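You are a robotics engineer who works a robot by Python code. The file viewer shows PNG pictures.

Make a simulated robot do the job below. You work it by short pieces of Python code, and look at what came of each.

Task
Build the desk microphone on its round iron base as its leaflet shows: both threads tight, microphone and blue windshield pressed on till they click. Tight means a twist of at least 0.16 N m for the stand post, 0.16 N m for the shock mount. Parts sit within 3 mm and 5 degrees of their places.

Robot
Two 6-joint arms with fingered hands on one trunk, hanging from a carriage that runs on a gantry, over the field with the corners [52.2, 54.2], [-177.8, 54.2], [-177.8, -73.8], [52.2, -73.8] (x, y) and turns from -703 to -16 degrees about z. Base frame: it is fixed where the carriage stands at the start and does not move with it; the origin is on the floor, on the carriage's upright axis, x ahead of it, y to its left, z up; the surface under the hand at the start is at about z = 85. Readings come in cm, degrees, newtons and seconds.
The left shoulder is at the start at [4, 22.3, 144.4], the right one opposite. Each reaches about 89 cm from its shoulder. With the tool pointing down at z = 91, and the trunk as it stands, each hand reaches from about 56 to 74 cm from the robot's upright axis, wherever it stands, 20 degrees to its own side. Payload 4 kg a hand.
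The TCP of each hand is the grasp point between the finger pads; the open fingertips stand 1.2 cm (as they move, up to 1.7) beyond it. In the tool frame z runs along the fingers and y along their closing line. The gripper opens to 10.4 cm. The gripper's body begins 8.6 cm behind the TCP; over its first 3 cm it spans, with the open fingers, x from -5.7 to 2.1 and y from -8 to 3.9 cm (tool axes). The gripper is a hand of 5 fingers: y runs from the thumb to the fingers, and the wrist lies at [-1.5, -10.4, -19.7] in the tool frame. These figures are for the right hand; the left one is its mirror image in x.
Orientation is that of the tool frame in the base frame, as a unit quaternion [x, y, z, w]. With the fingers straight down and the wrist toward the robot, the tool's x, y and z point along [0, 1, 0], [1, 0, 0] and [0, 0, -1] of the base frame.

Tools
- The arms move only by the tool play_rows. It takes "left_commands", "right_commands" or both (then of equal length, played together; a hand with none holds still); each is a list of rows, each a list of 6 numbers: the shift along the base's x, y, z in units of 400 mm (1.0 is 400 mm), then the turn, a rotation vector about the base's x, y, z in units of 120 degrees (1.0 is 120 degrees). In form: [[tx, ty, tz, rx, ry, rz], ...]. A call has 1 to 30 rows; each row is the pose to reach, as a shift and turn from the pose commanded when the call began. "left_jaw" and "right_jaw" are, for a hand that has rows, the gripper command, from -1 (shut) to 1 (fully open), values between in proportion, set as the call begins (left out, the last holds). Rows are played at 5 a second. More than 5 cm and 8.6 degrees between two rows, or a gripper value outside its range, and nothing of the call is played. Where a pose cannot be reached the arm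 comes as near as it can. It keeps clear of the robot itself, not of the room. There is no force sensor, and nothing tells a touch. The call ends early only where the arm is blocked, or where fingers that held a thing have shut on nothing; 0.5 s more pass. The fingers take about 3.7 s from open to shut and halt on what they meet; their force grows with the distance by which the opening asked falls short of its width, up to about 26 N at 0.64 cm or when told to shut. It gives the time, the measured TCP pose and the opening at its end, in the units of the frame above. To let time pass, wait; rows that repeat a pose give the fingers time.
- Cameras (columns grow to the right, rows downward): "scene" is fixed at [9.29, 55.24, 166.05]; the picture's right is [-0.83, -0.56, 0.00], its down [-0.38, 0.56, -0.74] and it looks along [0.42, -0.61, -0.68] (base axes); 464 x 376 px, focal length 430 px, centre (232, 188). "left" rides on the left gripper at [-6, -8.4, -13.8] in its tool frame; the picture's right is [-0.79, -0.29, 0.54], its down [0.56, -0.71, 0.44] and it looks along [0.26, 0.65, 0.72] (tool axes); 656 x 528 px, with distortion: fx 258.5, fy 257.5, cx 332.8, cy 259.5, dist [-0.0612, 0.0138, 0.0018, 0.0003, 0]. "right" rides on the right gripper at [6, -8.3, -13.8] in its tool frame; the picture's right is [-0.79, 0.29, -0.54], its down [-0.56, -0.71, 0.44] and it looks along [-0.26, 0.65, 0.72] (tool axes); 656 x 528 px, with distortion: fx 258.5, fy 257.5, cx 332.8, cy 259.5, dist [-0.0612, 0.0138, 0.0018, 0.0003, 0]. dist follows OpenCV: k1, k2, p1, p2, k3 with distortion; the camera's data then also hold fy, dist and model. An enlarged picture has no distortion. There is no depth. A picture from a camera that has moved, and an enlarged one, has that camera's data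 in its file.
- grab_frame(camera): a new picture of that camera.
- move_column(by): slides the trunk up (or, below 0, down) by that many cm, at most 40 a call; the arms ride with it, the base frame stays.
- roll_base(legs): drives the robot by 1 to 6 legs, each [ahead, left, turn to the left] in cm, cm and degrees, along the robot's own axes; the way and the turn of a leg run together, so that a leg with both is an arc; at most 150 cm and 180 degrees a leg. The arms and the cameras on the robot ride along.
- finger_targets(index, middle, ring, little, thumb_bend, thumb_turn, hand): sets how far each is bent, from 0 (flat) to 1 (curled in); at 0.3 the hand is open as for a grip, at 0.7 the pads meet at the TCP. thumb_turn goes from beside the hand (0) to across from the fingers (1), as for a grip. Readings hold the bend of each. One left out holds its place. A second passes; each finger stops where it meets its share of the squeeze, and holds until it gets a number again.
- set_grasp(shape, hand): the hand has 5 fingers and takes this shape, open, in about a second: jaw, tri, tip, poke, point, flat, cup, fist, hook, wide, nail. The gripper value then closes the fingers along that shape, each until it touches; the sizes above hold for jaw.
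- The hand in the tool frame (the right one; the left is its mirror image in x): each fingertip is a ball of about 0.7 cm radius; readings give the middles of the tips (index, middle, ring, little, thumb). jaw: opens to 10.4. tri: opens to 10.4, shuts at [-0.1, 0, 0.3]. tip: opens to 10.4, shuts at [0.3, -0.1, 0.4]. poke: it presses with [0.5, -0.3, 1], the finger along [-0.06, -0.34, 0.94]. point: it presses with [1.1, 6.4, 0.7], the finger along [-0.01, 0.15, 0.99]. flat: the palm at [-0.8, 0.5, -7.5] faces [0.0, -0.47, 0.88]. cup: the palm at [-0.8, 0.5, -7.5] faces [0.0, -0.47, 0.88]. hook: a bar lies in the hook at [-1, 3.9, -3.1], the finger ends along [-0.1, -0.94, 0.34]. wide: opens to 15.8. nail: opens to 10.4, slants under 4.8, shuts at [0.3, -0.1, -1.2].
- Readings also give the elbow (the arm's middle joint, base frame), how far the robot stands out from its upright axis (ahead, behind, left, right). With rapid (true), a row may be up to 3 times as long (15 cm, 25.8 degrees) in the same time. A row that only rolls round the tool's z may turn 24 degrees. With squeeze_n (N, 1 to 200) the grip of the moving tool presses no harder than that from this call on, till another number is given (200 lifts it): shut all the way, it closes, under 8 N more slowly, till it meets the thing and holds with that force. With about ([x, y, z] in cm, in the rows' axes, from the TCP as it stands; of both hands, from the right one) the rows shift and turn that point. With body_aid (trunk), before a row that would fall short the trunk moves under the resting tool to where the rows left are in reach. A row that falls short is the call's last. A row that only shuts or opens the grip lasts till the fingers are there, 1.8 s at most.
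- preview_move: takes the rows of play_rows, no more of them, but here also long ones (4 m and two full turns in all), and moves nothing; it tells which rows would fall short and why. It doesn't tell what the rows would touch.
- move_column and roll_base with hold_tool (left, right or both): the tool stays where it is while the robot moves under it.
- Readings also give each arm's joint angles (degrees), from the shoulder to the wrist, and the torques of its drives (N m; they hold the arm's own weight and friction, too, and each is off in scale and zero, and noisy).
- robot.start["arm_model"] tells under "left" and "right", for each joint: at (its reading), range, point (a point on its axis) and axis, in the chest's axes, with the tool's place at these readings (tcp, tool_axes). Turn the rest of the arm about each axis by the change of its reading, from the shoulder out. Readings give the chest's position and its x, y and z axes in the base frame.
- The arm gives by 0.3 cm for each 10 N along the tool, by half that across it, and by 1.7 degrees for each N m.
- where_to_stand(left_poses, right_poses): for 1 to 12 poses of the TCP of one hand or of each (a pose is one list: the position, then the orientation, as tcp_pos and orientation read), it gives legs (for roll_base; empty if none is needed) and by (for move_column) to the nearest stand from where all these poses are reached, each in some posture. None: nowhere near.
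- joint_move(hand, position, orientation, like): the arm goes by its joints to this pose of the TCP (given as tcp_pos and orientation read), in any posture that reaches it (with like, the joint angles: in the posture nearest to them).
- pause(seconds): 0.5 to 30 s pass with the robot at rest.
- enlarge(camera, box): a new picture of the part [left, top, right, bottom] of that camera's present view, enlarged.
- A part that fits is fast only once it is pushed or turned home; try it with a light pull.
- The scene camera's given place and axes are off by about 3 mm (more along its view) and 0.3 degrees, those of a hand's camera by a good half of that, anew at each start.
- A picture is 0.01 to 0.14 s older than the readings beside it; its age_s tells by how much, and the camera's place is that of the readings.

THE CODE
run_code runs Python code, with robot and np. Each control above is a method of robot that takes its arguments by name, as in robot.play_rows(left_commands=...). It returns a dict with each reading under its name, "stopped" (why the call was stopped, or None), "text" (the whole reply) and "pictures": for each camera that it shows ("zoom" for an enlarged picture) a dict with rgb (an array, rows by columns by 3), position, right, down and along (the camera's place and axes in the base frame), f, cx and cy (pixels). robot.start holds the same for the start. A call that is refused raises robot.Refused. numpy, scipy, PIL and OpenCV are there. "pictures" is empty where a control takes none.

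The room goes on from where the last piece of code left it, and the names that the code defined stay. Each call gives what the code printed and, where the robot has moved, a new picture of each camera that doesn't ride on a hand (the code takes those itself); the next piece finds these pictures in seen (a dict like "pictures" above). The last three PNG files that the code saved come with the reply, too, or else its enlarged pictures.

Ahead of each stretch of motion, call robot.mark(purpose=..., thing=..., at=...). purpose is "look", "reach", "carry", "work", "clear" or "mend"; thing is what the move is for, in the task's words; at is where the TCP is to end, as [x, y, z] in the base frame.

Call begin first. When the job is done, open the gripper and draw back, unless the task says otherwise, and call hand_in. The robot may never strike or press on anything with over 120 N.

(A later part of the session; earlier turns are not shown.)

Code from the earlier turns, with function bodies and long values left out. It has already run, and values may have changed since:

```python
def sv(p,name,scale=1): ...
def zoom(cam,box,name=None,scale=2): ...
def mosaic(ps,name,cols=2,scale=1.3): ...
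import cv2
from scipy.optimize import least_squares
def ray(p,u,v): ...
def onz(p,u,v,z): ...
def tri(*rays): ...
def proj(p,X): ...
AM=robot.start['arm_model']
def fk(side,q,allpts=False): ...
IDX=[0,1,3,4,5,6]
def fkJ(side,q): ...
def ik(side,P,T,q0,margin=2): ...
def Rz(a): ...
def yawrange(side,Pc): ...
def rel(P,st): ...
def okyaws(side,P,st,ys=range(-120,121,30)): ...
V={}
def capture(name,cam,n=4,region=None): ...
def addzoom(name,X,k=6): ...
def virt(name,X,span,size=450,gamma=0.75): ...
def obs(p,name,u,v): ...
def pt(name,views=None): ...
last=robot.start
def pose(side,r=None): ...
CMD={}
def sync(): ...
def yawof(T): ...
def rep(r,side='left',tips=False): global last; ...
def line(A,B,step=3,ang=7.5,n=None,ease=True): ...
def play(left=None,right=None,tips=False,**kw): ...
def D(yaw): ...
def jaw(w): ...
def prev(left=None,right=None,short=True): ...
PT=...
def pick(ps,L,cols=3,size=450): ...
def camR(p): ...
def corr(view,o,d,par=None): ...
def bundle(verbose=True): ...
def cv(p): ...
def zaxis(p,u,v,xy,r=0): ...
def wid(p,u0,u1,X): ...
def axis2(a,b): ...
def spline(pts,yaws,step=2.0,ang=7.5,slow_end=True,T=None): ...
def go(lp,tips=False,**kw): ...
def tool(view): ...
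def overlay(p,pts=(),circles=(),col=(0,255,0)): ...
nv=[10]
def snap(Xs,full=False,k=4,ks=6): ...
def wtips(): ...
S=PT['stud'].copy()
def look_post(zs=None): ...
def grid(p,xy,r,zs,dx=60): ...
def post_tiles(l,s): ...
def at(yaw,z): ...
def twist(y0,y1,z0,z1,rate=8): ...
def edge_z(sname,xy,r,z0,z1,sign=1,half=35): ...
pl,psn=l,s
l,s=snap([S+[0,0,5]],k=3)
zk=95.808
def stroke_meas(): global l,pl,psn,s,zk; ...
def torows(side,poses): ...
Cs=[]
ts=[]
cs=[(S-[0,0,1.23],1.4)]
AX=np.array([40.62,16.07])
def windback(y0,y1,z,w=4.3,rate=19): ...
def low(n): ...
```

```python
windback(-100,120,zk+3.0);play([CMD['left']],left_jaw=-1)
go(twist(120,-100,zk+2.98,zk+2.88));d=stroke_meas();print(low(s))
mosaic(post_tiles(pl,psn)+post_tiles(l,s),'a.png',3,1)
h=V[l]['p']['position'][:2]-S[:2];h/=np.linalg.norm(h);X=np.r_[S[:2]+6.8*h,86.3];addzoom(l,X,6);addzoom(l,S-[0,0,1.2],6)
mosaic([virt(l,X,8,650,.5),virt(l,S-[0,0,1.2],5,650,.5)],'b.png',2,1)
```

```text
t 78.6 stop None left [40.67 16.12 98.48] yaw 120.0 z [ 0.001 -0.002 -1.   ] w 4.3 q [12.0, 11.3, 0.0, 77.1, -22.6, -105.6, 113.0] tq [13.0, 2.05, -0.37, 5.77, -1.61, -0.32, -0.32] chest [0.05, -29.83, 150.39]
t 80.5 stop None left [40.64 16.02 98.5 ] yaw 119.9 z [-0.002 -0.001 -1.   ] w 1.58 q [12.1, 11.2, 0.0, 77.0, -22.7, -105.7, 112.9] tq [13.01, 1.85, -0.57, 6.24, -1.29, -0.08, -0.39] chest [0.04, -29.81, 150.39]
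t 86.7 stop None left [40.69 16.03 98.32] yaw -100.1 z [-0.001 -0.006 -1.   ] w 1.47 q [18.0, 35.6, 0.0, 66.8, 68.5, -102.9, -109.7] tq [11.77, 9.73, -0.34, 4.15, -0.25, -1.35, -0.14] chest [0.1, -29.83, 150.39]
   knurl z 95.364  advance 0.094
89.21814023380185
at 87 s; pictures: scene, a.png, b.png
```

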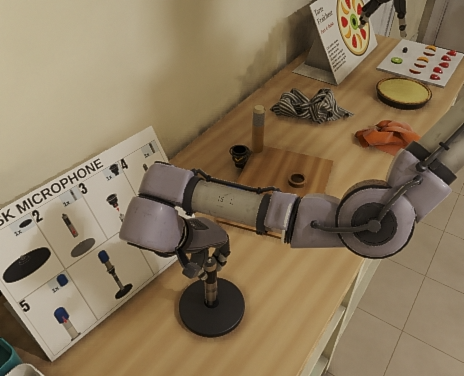

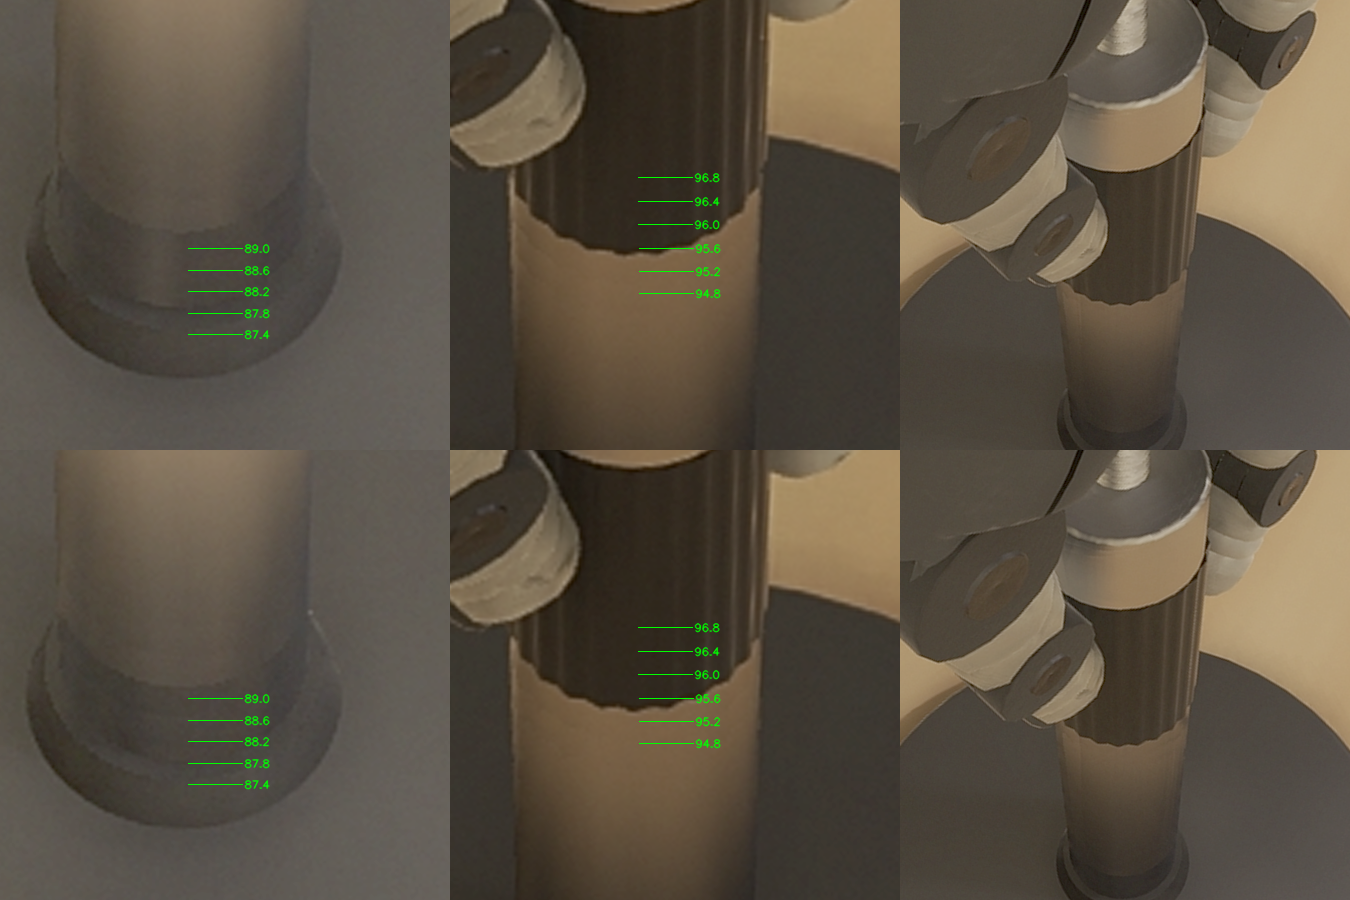

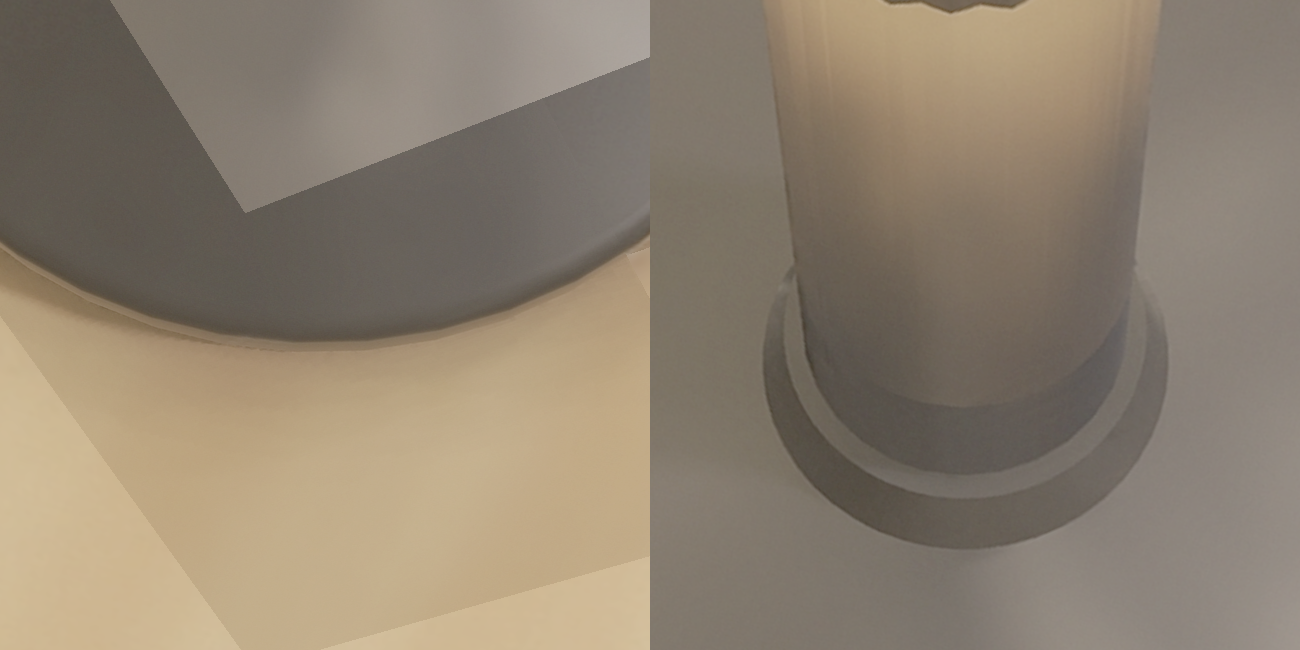

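```python
def edge_prof(name,xy,r,z,half=60,span=5,dz=.35,radial=False):
    p=virt(name,np.r_[xy[:2],z],span,700,gamma=1);q=cv(p);g=cv2.GaussianBlur(p['rgb'].astype(np.float32).mean(2),(0,0),1.5)
    h=q['position'][:2]-np.array(xy[:2]);a0=np.arctan2(h[1],h[0])+(np.pi if radial else 0);a=a0+np.radians(np.arange(-half,half+.1,.5))
    ds=np.arange(-dz,dz,.004);A,Dd=np.meshgrid(a,ds)
    R=r+(Dd if radial else 0);Zz=z+(0*Dd if radial else Dd)
    uv=(proj(q,np.c_[(xy[0]+R*np.cos(A)).ravel(),(xy[1]+R*np.sin(A)).ravel(),Zz.ravel()])-.5).astype(np.float32).reshape(A.shape+(2,))
    I=cv2.remap(g,uv[...,0],uv[...,1],cv2.INTER_LINEAR);G=np.abs(np.gradient(cv2.GaussianBlur(I,(0,0),1.5),axis=0))**4
    e=(G*Dd).sum(0)/G.sum(0);e=e-np.polyval(np.polyfit(a-a0,e,4),a-a0)
    return a,e
def phase(a,e,N):
    c=(e*np.exp(-1j*N*a)*np.hanning(len(a))).mean()*4;return round(float((-np.degrees(np.angle(c))/N)%(360/N)),2),round(float(abs(c)),4)
a,e=edge_prof(s,S,1.28,zk);print([(N,phase(a,e,N)[1]) for N in range(14,32,2)])
for n,z in (('S16',95.808),('S18',95.72),('S19',95.623),('S20',95.549),('S21',95.458),('S22',95.364)):
    a,e=edge_prof(n,S,1.28,z);print(n,phase(a,e,20),phase(a,e,24))
windback(-100,120,zk+3.0);play([CMD['left']],left_jaw=-1,squeeze_n=200,tips=True)
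go(twist(120,0,zk+2.95,zk+2.72),tips=True);d=stroke_meas();print(low(s))
a,e=edge_prof(s,S,1.28,zk);print(phase(a,e,20),phase(a,e,24))
mosaic(post_tiles(pl,psn)+post_tiles(l,s),'a.png',3,1)
```

```text
[(14, 0.0038), (16, 0.0021), (18, 0.0014), (20, 0.0078), (22, 0.024), (24, 0.0311), (26, 0.0203), (28, 0.0047), (30, 0.0022)]
S16 (6.39, 0.0056) (13.01, 0.0281)
S18 (16.91, 0.0044) (6.42, 0.0294)
S19 (10.28, 0.0065) (0.07, 0.0303)
S20 (16.88, 0.0036) (6.67, 0.0288)
S21 (7.4, 0.0064) (11.88, 0.0281)
S22 (12.38, 0.0078) (1.94, 0.0311)
t 91.0 stop None left [40.65 16.01 98.35] yaw 120.2 z [ 0.005  0.005 -1.   ] w 4.37 q [11.9, 11.2, 0.0, 77.0, -22.8, -105.3, 113.4] tq [12.56, 2.15, -0.27, 5.88, -1.6, -0.29, -0.29] chest [0.04, -29.84, 150.39]
t 93.2 stop None left [40.68 15.98 98.34] yaw 120.1 z [ 0.005  0.003 -1.   ] w 1.8 q [12.0, 11.1, 0.0, 76.9, -22.9, -105.3, 113.3] tq [12.64, 3.52, -0.38, 6.24, -1.69, -0.4, -0.25] chest [0.05, -29.84, 150.39]
   tips [[-0.72, 1.6, 0.38], [0.99, 1.34, 0.31], [2.64, -0.74, -6.13], [4.25, -0.93, -6.59], [0.03, -1.73, 0.22]] bend [0.64, 0.65, 0.99, 0.99, 0.62, 1.0]
t 96.8 stop None left [40.62 16.12 98.22] yaw -0.2 z [ 0.007  0.001 -1.   ] w 1.56 q [-17.2, 37.9, 0.0, 102.2, 29.8, -45.6, 10.3] tq [4.77, 6.42, -0.8, 4.91, -0.39, 0.72, -0.26] chest [0.06, -29.78, 150.45]
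   tips [[-0.79, 1.59, 0.4], [0.91, 1.43, 0.4], [2.68, -0.51, -6.57], [4.34, -0.74, -6.98], [0.03, -1.73, 0.22]] bend [0.64, 0.65, 1.0, 1.0, 0.62, 1.0]
   knurl z 95.326  advance 0.039
89.17134605611689
(10.66, 0.0061) (1.25, 0.0282)
at 97 s; pictures: scene, a.png
```

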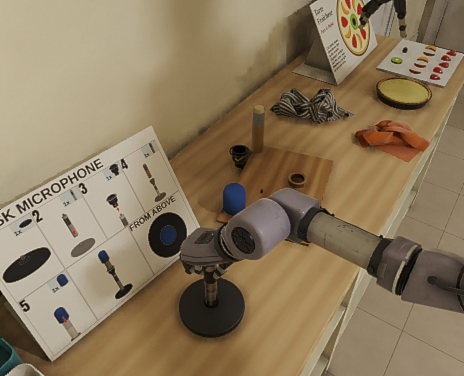

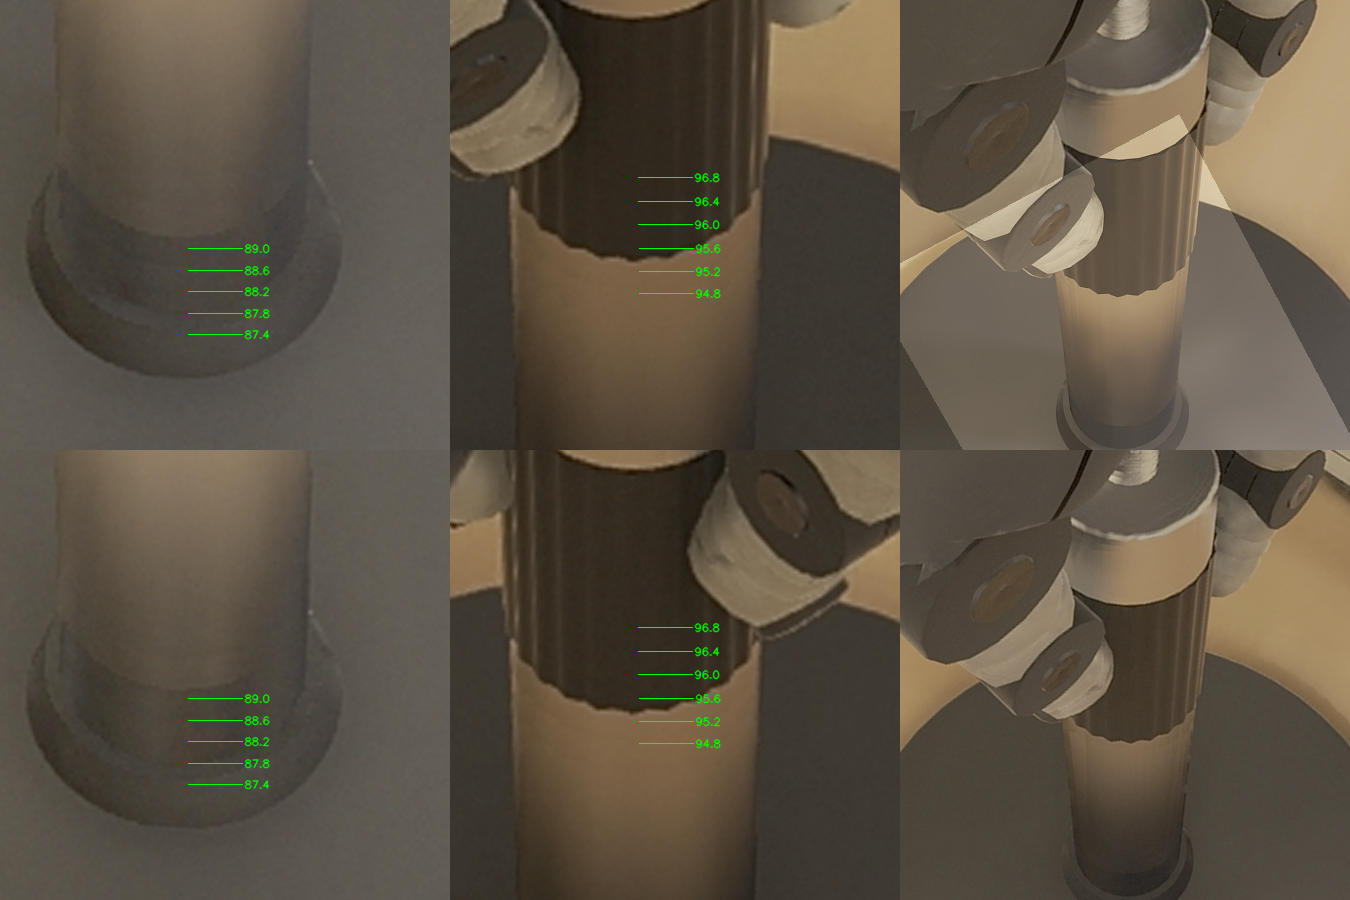

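```python
def rim_phase(name,z=86.2,r=6.95,arcs=((70,150),(210,290)),N=48,Ns=None):
    p=virt(name,np.r_[S[:2],z],16,1100,gamma=1);q=cv(p);g=cv2.GaussianBlur(p['rgb'].astype(np.float32).mean(2),(0,0),1.2)
    h=q['position'][:2]-S[:2];a0=np.arctan2(h[1],h[0]);out=[]
    for b0,b1 in arcs:
        a=a0+np.radians(np.arange(b0,b1,.25));ds=np.arange(-.35,.35,.004);A,Dd=np.meshgrid(a,ds);R=r+Dd
        uv=(proj(q,np.c_[(S[0]+R*np.cos(A)).ravel(),(S[1]+R*np.sin(A)).ravel(),z+0*A.ravel()])-.5).astype(np.float32).reshape(A.shape+(2,))
        I=cv2.remap(g,uv[...,0],uv[...,1],cv2.INTER_LINEAR);G=np.maximum(np.gradient(cv2.GaussianBlur(I,(0,0),1.5),axis=0),0)**4
        e=(G*Dd).sum(0)/G.sum(0);x=a-a.mean();e=e-np.polyval(np.polyfit(x,e,5),x)
        out.append([(n,)+phase(a,e,n) for n in Ns] if Ns else phase(a,e,N))
    return out
def base_view():
    nv[0]+=1;n='S%d'%nv[0];capture(n,'scene',6,[-9,-9,-8,-8]);addzoom(n,S-[0,0,2.7],6);return n
print(rim_phase('S1',Ns=(32,40,48,56,64)));print('S12',rim_phase('S12'))
b=base_view();print(rim_phase(b),rim_phase(b,z=85.2,arcs=((-50,50),)))
def status(z=None):
    d=stroke_meas();a,e=edge_prof(s,S,1.28,zk);b=base_view()
    print('   low %.3f'%low(s),'post phase',phase(a,e,24),'rim',rim_phase(b),rim_phase(b,z=85.2,arcs=((-50,50),)))
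z=CMD['left'][0][2]
go(twist(0,-52,z,z-.08,rate=6),tips=True);status()
mosaic(post_tiles(pl,psn)+post_tiles(l,s),'a.png',3,1)
```

```text
[[(32, 5.4, 0.0101), (40, 2.05, 0.0071), (48, 0.08, 0.0127), (56, 4.78, 0.0056), (64, 2.94, 0.0041)], [(32, 6.36, 0.0013), (40, 5.64, 0.002), (48, 0.25, 0.006), (56, 1.12, 0.0008), (64, 4.76, 0.0006)]]
S12 [(0.54, 0.0058), (0.54, 0.0051)]
[(0.11, 0.006), (0.62, 0.0053)] [(0.92, 0.0081)]
t 99.1 stop None left [40.88 16.24 98.23] yaw -51.8 z [ 0.005  0.004 -1.   ] w 1.62 q [-4.0, 45.6, 0.0, 88.0, 78.0, -64.1, -62.4] tq [5.89, 8.36, -0.2, 4.81, 0.66, -0.99, -0.2] chest [0.1, -29.79, 150.45]
   tips [[-0.67, 1.61, 0.44], [1.08, 1.23, 0.29], [2.68, -0.51, -6.57], [4.34, -0.74, -6.98], [-0.39, -1.73, 0.19]] bend [0.64, 0.67, 1.0, 1.0, 0.62, 0.99]
   knurl z 95.312  advance 0.014
   low 89.154 post phase (8.07, 0.0308) rim [(0.18, 0.0056), (0.92, 0.0055)] [(0.01, 0.0095)]
at 99 s; pictures: scene, a.png
```

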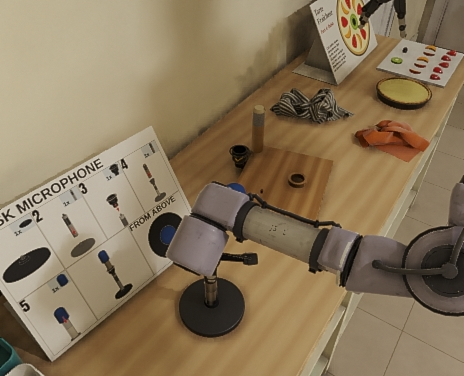

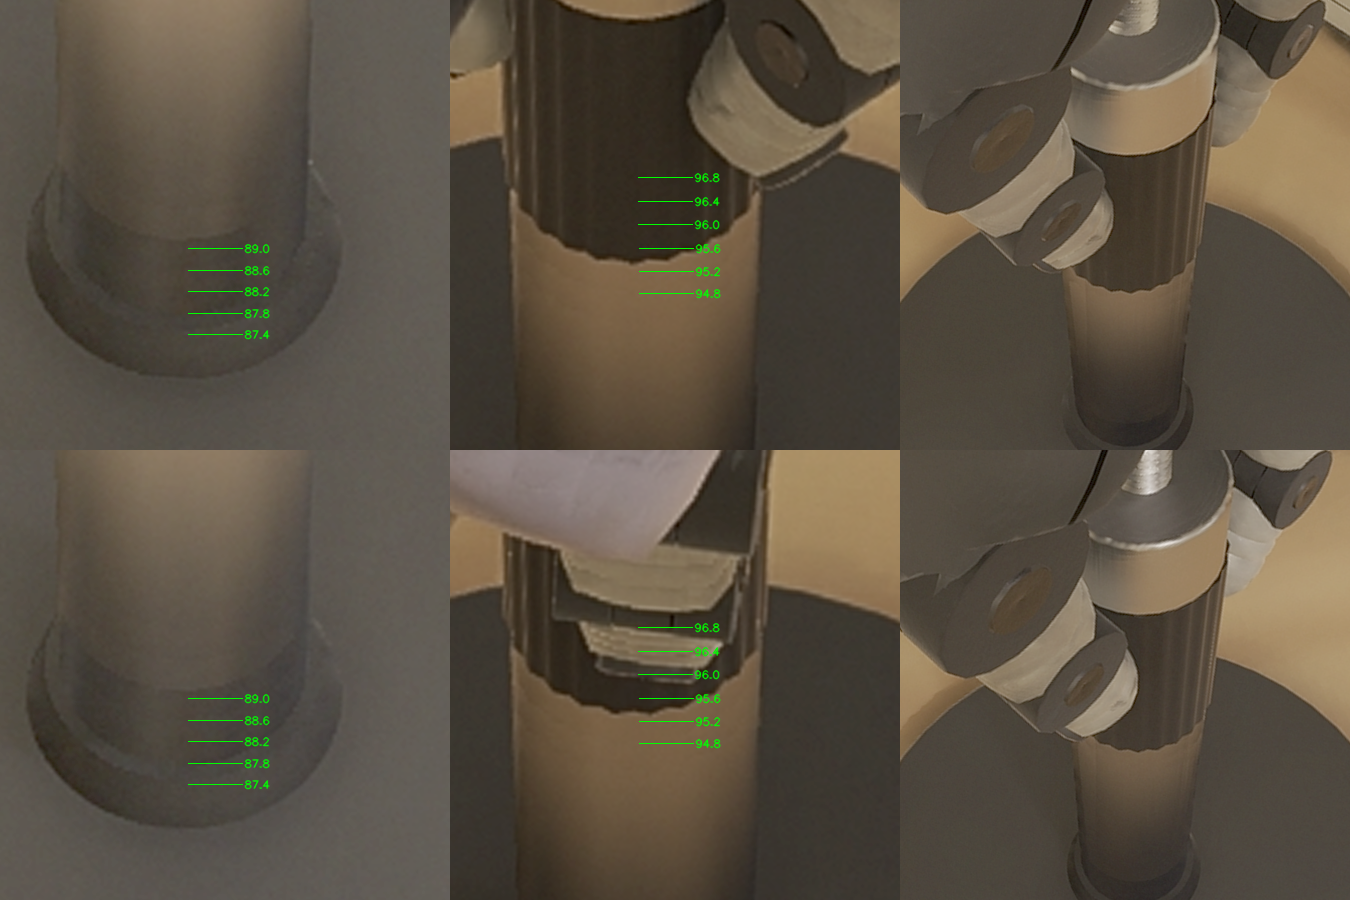

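```python
z=CMD['left'][0][2]
go(twist(-52,-71,z,z-.05,rate=4),tips=True);status()
mosaic(post_tiles(pl,psn)+post_tiles(l,s),'a.png',3,1)
```

```text
t 100.8 stop None left [41.28 15.99 98.16] yaw -70.8 z [ 0.013 -0.004 -1.   ] w 1.14 q [5.3, 42.2, 0.0, 79.1, 79.1, -80.1, -82.5] tq [4.54, 10.62, -0.88, 2.35, -0.67, -2.42, -0.1] chest [0.01, -29.89, 150.38]
   tips [[-0.69, 1.31, 0.28], [1.01, 0.46, 0.15], [2.68, -0.51, -6.57], [4.34, -0.74, -6.98], [1.09, -0.55, -0.18]] bend [0.67, 0.71, 1.0, 1.0, 0.66, 1.0]
   knurl z 95.314  advance -0.001
   low 89.250 post phase (6.14, 0.0304) rim [(7.39, 0.0055), (6.58, 0.0055)] [(5.14, 0.0025)]
at 101 s; pictures: scene, a.png
```

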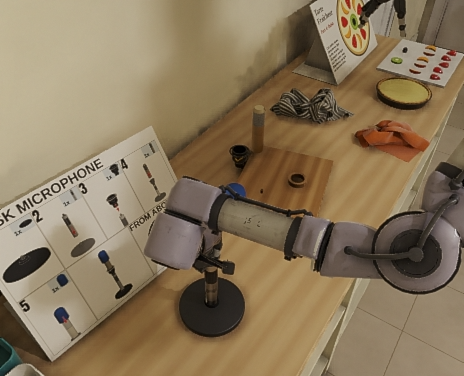

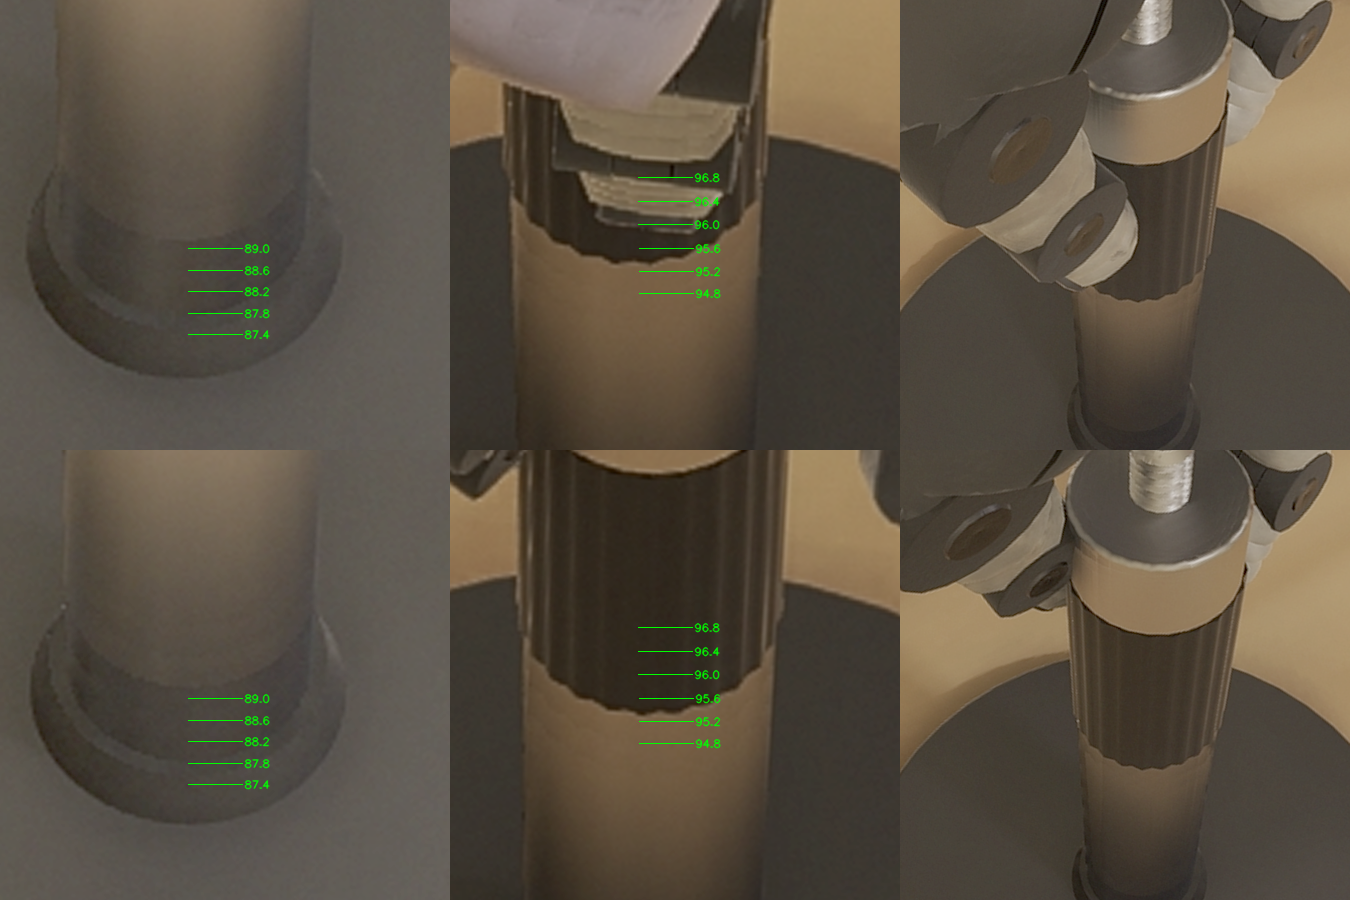

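```python
robot.mark(purpose='mend',thing='stand post',at=[float(AX[0]),float(AX[1]),98.2])
play([CMD['left']],left_jaw=jaw(4.3),tips=True)
TQ=[]
def sample(n=8,tag=''):
    global last
    rs=[last]+[robot.pause(seconds=.5) for _ in range(n-1)];last=rs[-1]
    t=np.array([r['left_joint torques'] for r in rs]);q=np.mean([r['left_joint angles'] for r in rs],0)
    TQ.append((tag,q,t.mean(0),n));print(tag,'tq',t.mean(0),'sd',t.std(0,ddof=1));return TQ[-1]
f0=sample(8,'free')
status()
mosaic(post_tiles(pl,psn)+post_tiles(l,s),'a.png',3,1)
```

```text
t 102.4 stop None left [40.58 16.1  97.8 ] yaw -71.0 z [ 0.  0. -1.] w 4.38 q [4.8, 42.3, 0.0, 79.3, 78.8, -80.3, -82.2] tq [10.51, 10.53, -0.52, 4.61, -0.15, 0.04, -0.27] chest [0.06, -29.94, 150.36]
   tips [[-0.82, 2.85, 0.35], [1.0, 2.9, 0.38], [2.6, -0.66, -5.66], [4.13, -0.97, -6.11], [0.01, -2.96, 0.3]] bend [0.53, 0.53, 0.95, 0.96, 0.53, 1.0]
free tq [10.271 10.939 -0.716  4.759 -0.13   0.115 -0.259] sd [0.172 0.287 0.225 0.171 0.027 0.045 0.035]
   knurl z 95.288  advance 0.025
   low 89.167 post phase (12.24, 0.0211) rim [(0.03, 0.006), (0.62, 0.0044)] [(0.94, 0.0074)]
at 106 s; pictures: scene, a.png
```

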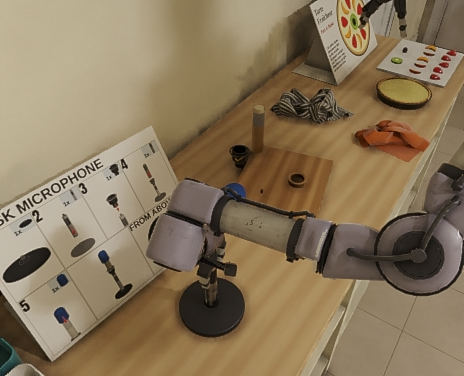

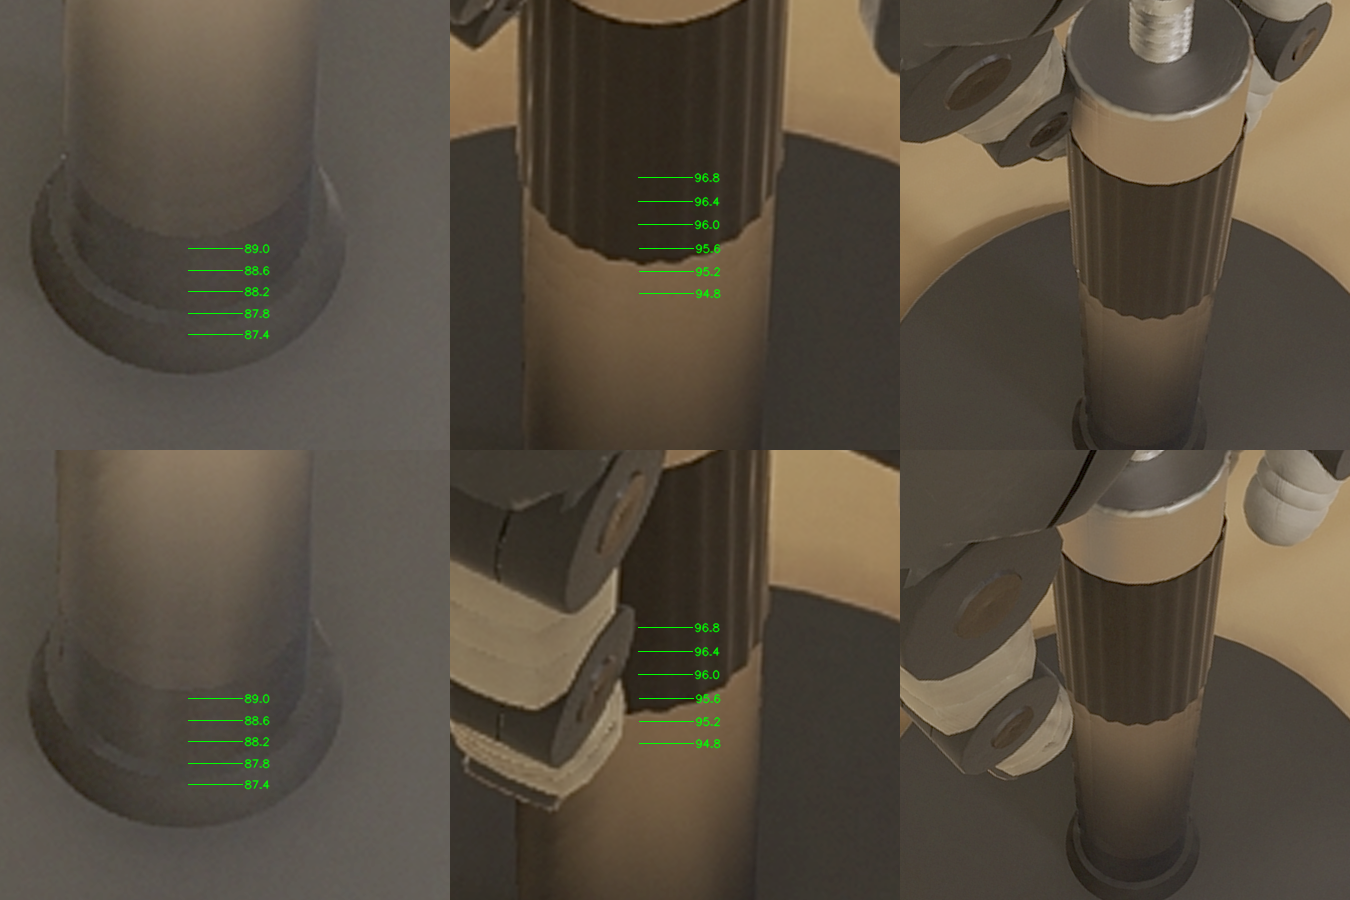

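```python
def frames(q,side='left'):
    m=AM[side];R=np.eye(3);t=np.zeros(3);out=[]
    for i in IDX:
        a=np.array(m['axis'][i]);a=a/np.linalg.norm(a);p=np.array(m['point'][i])
        aw,pw=R@a,R@p+t
        Ri=cv2.Rodrigues(a*np.radians(q[i]-m['at'][i]))[0];t=t+R@(p-Ri@p);R=R@Ri
        out.append((aw,pw/100,R.copy()))
    return out
def greg(q):
    F=frames(q);Y=np.zeros((6,24));g=np.array([0,0,9.81])
    for i in range(6):
        for j in range(i,6):
            Y[i,4*j]=np.cross(F[i][0],F[j][1]-F[i][1])@g
            for k in range(3): Y[i,4*j+1+k]=np.cross(F[i][0],F[j][2][:,k])@g
    return Y
FREE=[([23.1,-13.85,0,92.35,-13.7,-78.4,-.6],np.mean([[16.42,-5.53,-0.62,6.59,-0.84,0.81,-0.23],[17.01,-6.69,-0.26,6.78,-1.0,0.84,-0.31],[16.7,-6.21,-0.28,6.53,-0.92,0.91,-0.33]],0),3),
([2.8,12.5,0,121.9,36.25,-92.7,-30.4],np.mean([[10.32,1.06,-0.78,6.5,-0.43,0.67,-0.24],[9.97,0.99,0.06,6.22,-0.48,0.79,-0.31]],0),2),
([-7.4,-7.8,0,108.6,19.3,-75.9,-48.5],np.array([6.8,-4.06,-0.45,6.98,-0.29,0.63,-0.29]),1),
([11.9,11.35,0,77.6,-22.6,-105.9,112.8],np.mean([[12.94,2.71,-0.47,5.81,-1.6,-0.35,-0.32],[12.97,3.39,-0.26,5.62,-1.61,-0.36,-0.31],[12.61,2.61,-0.52,5.58,-1.62,-0.23,-0.28],[13.3,2.83,-0.7,5.74,-1.61,-0.27,-0.35],[13.0,2.05,-0.37,5.77,-1.61,-0.32,-0.32],[12.56,2.15,-0.27,5.88,-1.6,-0.29,-0.29]],0),6),
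(f0[1],f0[2],8)]
SD=np.array([.3,.35,.16,.045,.05,.04])
def fitg():
    global GP
    Ys=[greg(q) for q,t,n in FREE]
    p0=np.r_[np.tile([.5,0,0,0],6),np.zeros(12)];sp=np.r_[np.tile([.6,.08,.08,.08],6),[.04]*6,SD*3]
    def f(x): return np.concatenate([(x-p0)/sp]+[((Y@x[:24])*(1+x[24:30])+x[30:]-np.array(t)[IDX])/(SD*np.sqrt(1/n+.1)) for Y,(q,t,n) in zip(Ys,FREE)])
    r=least_squares(f,p0);GP=r.x;print('resid/sd',np.round(r.fun[36:].reshape(-1,6),1),'scale',GP[24:30],'zero',GP[30:])
fitg()
def wrench(q,t,n=1,pr=True):
    "force and moment that the hand puts on the thing at the TCP, base axes"
    dt=(np.array(t)[IDX]-GP[30:])/(1+GP[24:30])-greg(q)@GP[:24]
    P,T,J=fkJ('left',q);A=np.vstack([J[:3]/100,J[3:]/20]).T;sd=SD*np.sqrt(1/n+.15)
    H=(A/sd[:,None]).T@(A/sd[:,None])+np.diag(1/np.array([20,20,40,.2,.2,1])**2);C=np.linalg.inv(H)
    w=C@(A/sd[:,None]).T@(dt/sd)
    if pr: print('   F',np.round(w[:3],1),'F tool',np.round(T.T@w[:3],1),'M',w[3:],'sd Mz %.3f'%np.sqrt(C[5,5]))
    return w
for tag,q,t in (('carry',[-0.2,15.5,0,98.9,-20.9,-92.1,79.0],[9.44,4.55,-0.64,6.79,-1.79,0.32,-0.36]),('press',[-1.0,13.8,0,92.9,-22.8,-85.7,81.5],[7.69,2.33,-0.69,4.27,-0.66,0.23,-0.23]),
 ('s2',[17.2,36.4,0,68.4,69.7,-102.7,-108.8],[9.09,9.95,-0.56,3.33,-0.51,-1.92,-0.08]),('s4',[17.5,36.1,0,67.9,69.4,-102.7,-109.4],[12.28,8.35,-0.66,4.63,0.15,-1.5,-0.16]),('s5',[17.9,35.8,0,67.2,68.8,-103.1,-109.3],[12.05,8.16,-0.57,4.79,-0.02,-1.01,-0.23]),('s6',[18.0,35.6,0,66.8,68.5,-102.9,-109.7],[11.77,9.73,-0.34,4.15,-0.25,-1.35,-0.14]),
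 ('yaw0',[-17.2,37.9,0,102.2,29.8,-45.6,10.3],[4.77,6.42,-0.8,4.91,-0.39,0.72,-0.26]),('-52',[-4.0,45.6,0,88.0,78.0,-64.1,-62.4],[5.89,8.36,-0.2,4.81,0.66,-0.99,-0.2]),('-71',[5.3,42.2,0,79.1,79.1,-80.1,-82.5],[4.54,10.62,-0.88,2.35,-0.67,-2.42,-0.1])):
    print(tag,end='');wrench(q,t)
```

```text
resid/sd [[ 0.7  1.3 -0.5 -0.5  0.4  0.3]
 [ 0.3 -0.3 -0.1  0.4  0.3 -0.2]
 [ 1.2 -1.7 -0.5 -1.6 -1.2  0.2]
 [-2.  -0.   1.1  0.4  0.3  1.4]
 [ 0.5  0.3 -0.3  0.7 -0.1 -1.2]] scale [ 0.033 -0.018  0.004  0.006  0.002 -0.   ] zero [ 0.337 -1.498  0.02  -0.133 -0.025 -0.296]
carry   F [-0.4  0.8  1.5] F tool [ 0.6  0.7 -1.5] M [-0.159 -0.086 -0.19 ] sd Mz 0.094
press   F [ 2.3  1.2 -6.6] F tool [-2.   1.5  6.6] M [-0.137  0.157  0.134] sd Mz 0.093
s2   F [-7.7 -0.3  0. ] F tool [-7.5  1.6 -0.1] M [ 0.017 -0.059 -0.068] sd Mz 0.095
s4   F [-3.8 -2.5  2.1] F tool [-3.3  3.1 -2.1] M [ 0.078  0.17  -0.213] sd Mz 0.095
s5   F [-2.6 -2.3  0.3] F tool [-2.2  2.7 -0.3] M [ 0.207  0.069 -0.163] sd Mz 0.095
s6   F [-4.4 -0.2  1.4] F tool [-4.3  1.  -1.4] M [-0.068  0.008 -0.038] sd Mz 0.095
yaw0   F [ 3.7 -2.7 -6.2] F tool [-2.7  3.7  6.2] M [ 0.043  0.266 -0.04 ] sd Mz 0.107
-52   F [-3.7 -4.9 -1.7] F tool [-6.   1.5  1.6] M [ 0.011  0.175 -0.272] sd Mz 0.103
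-71   F [-10.2  -0.   -1.4] F tool [-9.7 -3.4  1.3] M [ 0.101  0.188 -0.257] sd Mz 0.104
at 106 s; pictures: none, as the robot has not moved
```

```python
robot.mark(purpose='work',thing='stand post',at=[float(AX[0]),float(AX[1]),98.0])
play([CMD['left']],left_jaw=-1,tips=True)
g0=sample(6,'grip');wrench(*g0[1:]);status()
z=CMD['left'][0][2]
go(twist(-71,-84,z,z-.1,rate=4),tips=True)
g1=sample(8,'twist');wrench(*g1[1:]);wrench(*f0[1:]);status()
mosaic(post_tiles(pl,psn)+post_tiles(l,s),'a.png',3,1)
```

```text
t 107.9 stop None left [40.56 16.09 97.78] yaw -71.0 z [ 0.  0. -1.] w 1.44 q [4.9, 42.2, 0.0, 79.2, 78.8, -80.3, -82.2] tq [10.7, 11.71, -0.55, 4.84, -0.18, 0.27, -0.28] chest [0.05, -29.94, 150.36]
   tips [[-0.65, 1.39, 0.44], [0.96, 1.52, 0.35], [2.64, -0.73, -6.11], [4.18, -0.97, -6.56], [0.08, -1.71, 0.33]] bend [0.64, 0.64, 0.99, 0.99, 0.63, 1.0]
grip tq [10.782 11.592 -0.542  4.732 -0.162  0.282 -0.303] sd [0.143 0.262 0.191 0.181 0.04  0.033 0.029]
   F [0.3 1.  0.5] F tool [ 0.6 -0.9 -0.5] M [-0.137 -0.081  0.033] sd Mz 0.076
   knurl z 95.304  advance -0.015
   low 89.168 post phase (14.66, 0.0251) rim [(0.0, 0.0063), (0.71, 0.0041)] [(0.77, 0.0083)]
t 111.7 stop None left [40.77 16.03 97.85] yaw -83.5 z [ 0.004 -0.002 -1.   ] w 1.29 q [10.9, 39.4, 0.0, 73.3, 75.6, -90.5, -94.7] tq [10.96, 10.07, -0.42, 4.57, 0.05, -0.68, -0.42] chest [0.09, -29.93, 150.36]
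   tips [[-0.76, 1.52, 0.51], [1.01, 1.32, 0.31], [2.65, -0.35, -6.63], [4.33, -0.66, -7.06], [-0.28, -1.66, 0.29]] bend [0.63, 0.66, 1.0, 1.0, 0.63, 0.99]
twist tq [10.354 10.164 -0.439  4.72   0.123 -0.766 -0.435] sd [0.48  0.399 0.167 0.239 0.062 0.043 0.053]
   F [-3.3 -0.9  0.8] F tool [-3.4  0.5 -0.8] M [-0.069 -0.235 -0.189] sd Mz 0.072
   F [-0.1 -0.2  0. ] F tool [-0.2  0.2 -0. ] M [ 0.071 -0.01   0.039] sd Mz 0.073
   knurl z 95.309  advance -0.005
   low 89.163 post phase (14.45, 0.0312) rim [(7.48, 0.0061), (0.52, 0.0045)] [(1.06, 0.0083)]
at 115 s; pictures: scene, a.png
```

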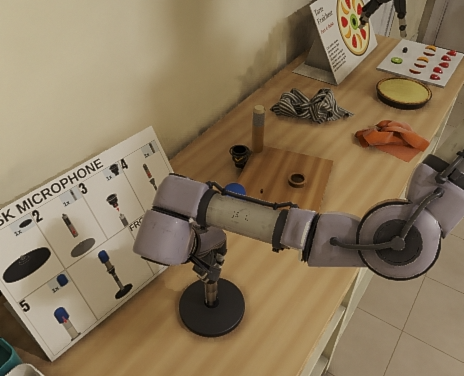

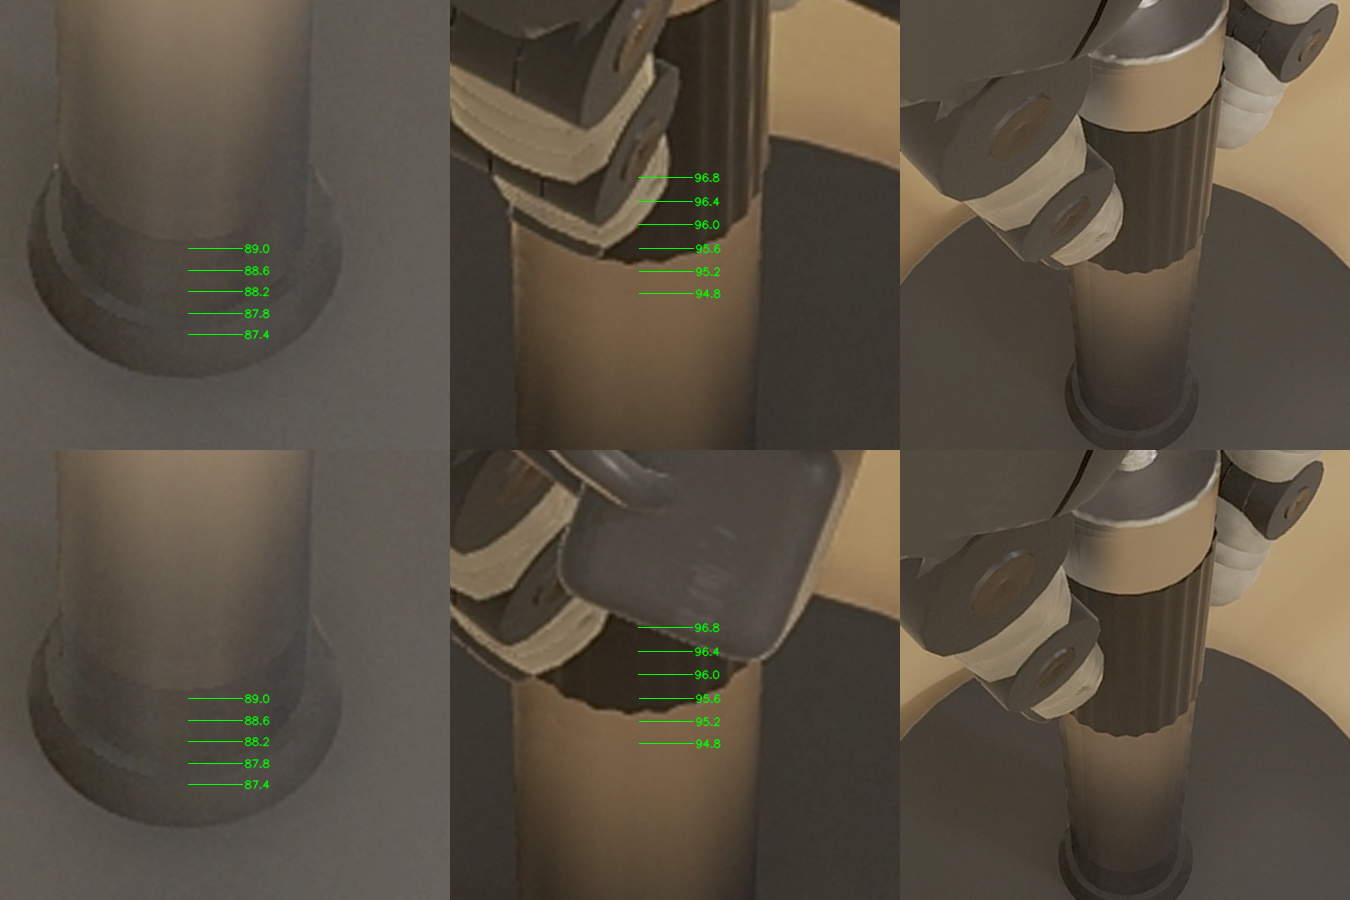

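```python
def rng(P,st,margin=5):
    Pc=rel(P,st);q0,e=ik('left',Pc,D(30-st[3]),[-10,30,0,100,0,-60,30],margin)
    if e>.1: return None
    out=[];worst=0
    for sg in (-1,1):
        q=q0.copy();y=30
        while abs(y)<130:
            qn,e=ik('left',Pc,D(y+sg*10-st[3]),q,margin)
            if e>.1 or qn[1]<-9: break
            worst=max(worst,np.abs(qn-q).max());q=qn;y+=sg*10
        out.append(y)
    return out,round(worst)
for st in [(0,-30,150.4,0),(0,-38,150.4,0),(2,-38,150.4,0),(4,-38,150.4,0),(2,-42,150.4,0),(4,-42,150.4,0),(4,-46,150.4,0),(2,-30,150.4,-10),(2,-34,150.4,-10),(8,-46,150.4,10)]:
    o=[]
    for P,yw in (((61.85,-26.8,89),-25),((60.64,-34.7,98),-40),((52.7,-10.2,91),0)):
        q,e=ik('left',rel(P,st),D(yw-st[3]),AM['left']['at']);o.append((np.round(q[[0,1,3]]).tolist(),round(float(e),1)))
    print(st,o,rng((40.6,16.1,104.3),st))
```

```text
(0, -30, 150.4, 0) [([41.0, -17.0, 16.0], 0.0), ([32.0, -21.0, 49.0], 6.8), ([8.0, -9.0, 75.0], 0.0)] ([-100, 110], 16)
(0, -38, 150.4, 0) [([33.0, -11.0, 36.0], 0.0), ([29.0, -19.0, 59.0], 0.0), ([8.0, 1.0, 76.0], 0.0)] ([-100, 120], 21)
(2, -38, 150.4, 0) [([27.0, -11.0, 46.0], 0.0), ([25.0, -20.0, 65.0], 0.0), ([5.0, 1.0, 81.0], 0.0)] ([-100, 110], 26)
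(4, -38, 150.4, 0) [([22.0, -12.0, 54.0], 0.0), ([21.0, -21.0, 71.0], 0.0), ([1.0, 1.0, 85.0], 0.0)] ([-20, 110], 19)
(2, -42, 150.4, 0) [([27.0, -7.0, 49.0], 0.0), ([24.0, -15.0, 69.0], 0.0), ([5.0, 6.0, 80.0], 0.0)] ([-100, 120], 27)
(4, -42, 150.4, 0) [([22.0, -8.0, 56.0], 0.0), ([20.0, -16.0, 74.0], 0.0), ([1.0, 7.0, 84.0], 0.0)] ([-10, 120], 25)
(4, -46, 150.4, 0) [([22.0, -3.0, 57.0], 0.0), ([19.0, -12.0, 77.0], 0.0), ([2.0, 12.0, 82.0], 0.0)] ([-90, 130], 49)
(2, -30, 150.4, -10) [([22.0, -11.0, 53.0], 0.0), ([22.0, -20.0, 69.0], 0.0), ([-3.0, -1.0, 87.0], 0.0)] None
(2, -34, 150.4, -10) [([20.0, -7.0, 58.0], 0.0), ([20.0, -15.0, 74.0], 0.0), ([-4.0, 5.0, 88.0], 0.0)] None
(8, -46, 150.4, 10) [([21.0, -12.0, 56.0], 0.0), ([18.0, -21.0, 76.0], 1.2), ([4.0, 3.0, 82.0], 0.0)] ([-100, 130], 18)
at 115 s; pictures: none, as the robot has not moved
```

```python
robot.mark(purpose='clear',thing='stand post',at=[40.6,16.1,105])
C=CMD['left'][0].copy()
play([CMD['left']],left_jaw=jaw(4.3));FREE.append((last['left_joint angles'],last['left_joint torques'],1))
robot.mark(purpose='reach',thing='shock mount',at=[61.85,-26.8,89.05])
go(spline([C,C+[0,0,6.5],(45,6,108),(55,-9,106)],[-84,-80,-50,-25],step=2.6),left_jaw=jaw(8.2),tips=True);FREE.append((last['left_joint angles'],last['left_joint torques'],1))
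def roll(legs):
    c0=np.array(last['chest position']);rep(robot.roll_base(legs=legs));d=np.array(last['chest position'])-c0
    for k in CMD: CMD[k]=((CMD[k][0]+d)*.5+.5*pose(k)[0],CMD[k][1])
    print('cmd',CMD['left'][0])
roll([[1,-8.5,0]])
M=PT['mount'];l,s=snap([M-[0,0,2]],full=True,k=6);addzoom(s,S+[0,0,9])
sv(V[l]['p'],'a.png',1.4)
ps=[virt(l,PT[k],7) for k in ('mount','mic','peg')]+[virt(s,S+[0,0,12.9],7),virt(s,S+[0,0,-1],7,gamma=.5)];mosaic(ps,'b.png',3,1)
```

```text
t 116.8 stop None left [40.58 15.99 97.91] yaw -84.0 z [ 0.004 -0.004 -1.   ] w 4.32 q [10.9, 39.4, 0.0, 73.3, 75.6, -90.8, -94.9] tq [11.77, 10.75, -0.14, 4.78, -0.12, 0.0, -0.26] chest [0.06, -29.94, 150.36]
t 121.0 stop None left [ 54.94  -8.91 105.92] yaw -25.1 z [-0.002 -0.004 -1.   ] w 8.27 q [15.1, -2.6, 0.0, 97.8, 12.7, -79.1, -23.5] tq [14.74, -2.76, -0.71, 6.76, -0.54, 0.84, -0.26] chest [0.06, -29.93, 150.36]
   tips [[-0.91, 4.83, 0.42], [1.03, 4.82, 0.43], [2.56, -0.62, -5.55], [4.14, -0.88, -6.2], [-0.06, -4.94, 0.25]] bend [0.39, 0.38, 0.95, 0.96, 0.38, 0.99]
t 122.3 stop None left [ 55.98 -17.23 106.  ] yaw -25.1 z [-0.002 -0.004 -1.   ] w 8.27 q [15.1, -2.7, 0.0, 97.8, 12.5, -79.1, -23.6] tq [14.1, -3.19, -0.2, 6.91, -0.68, 0.8, -0.24] chest [0.93, -38.17, 150.27]
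cmd [ 55.925 -17.235 105.955]
at 122 s; pictures: scene, a.png, b.png
```

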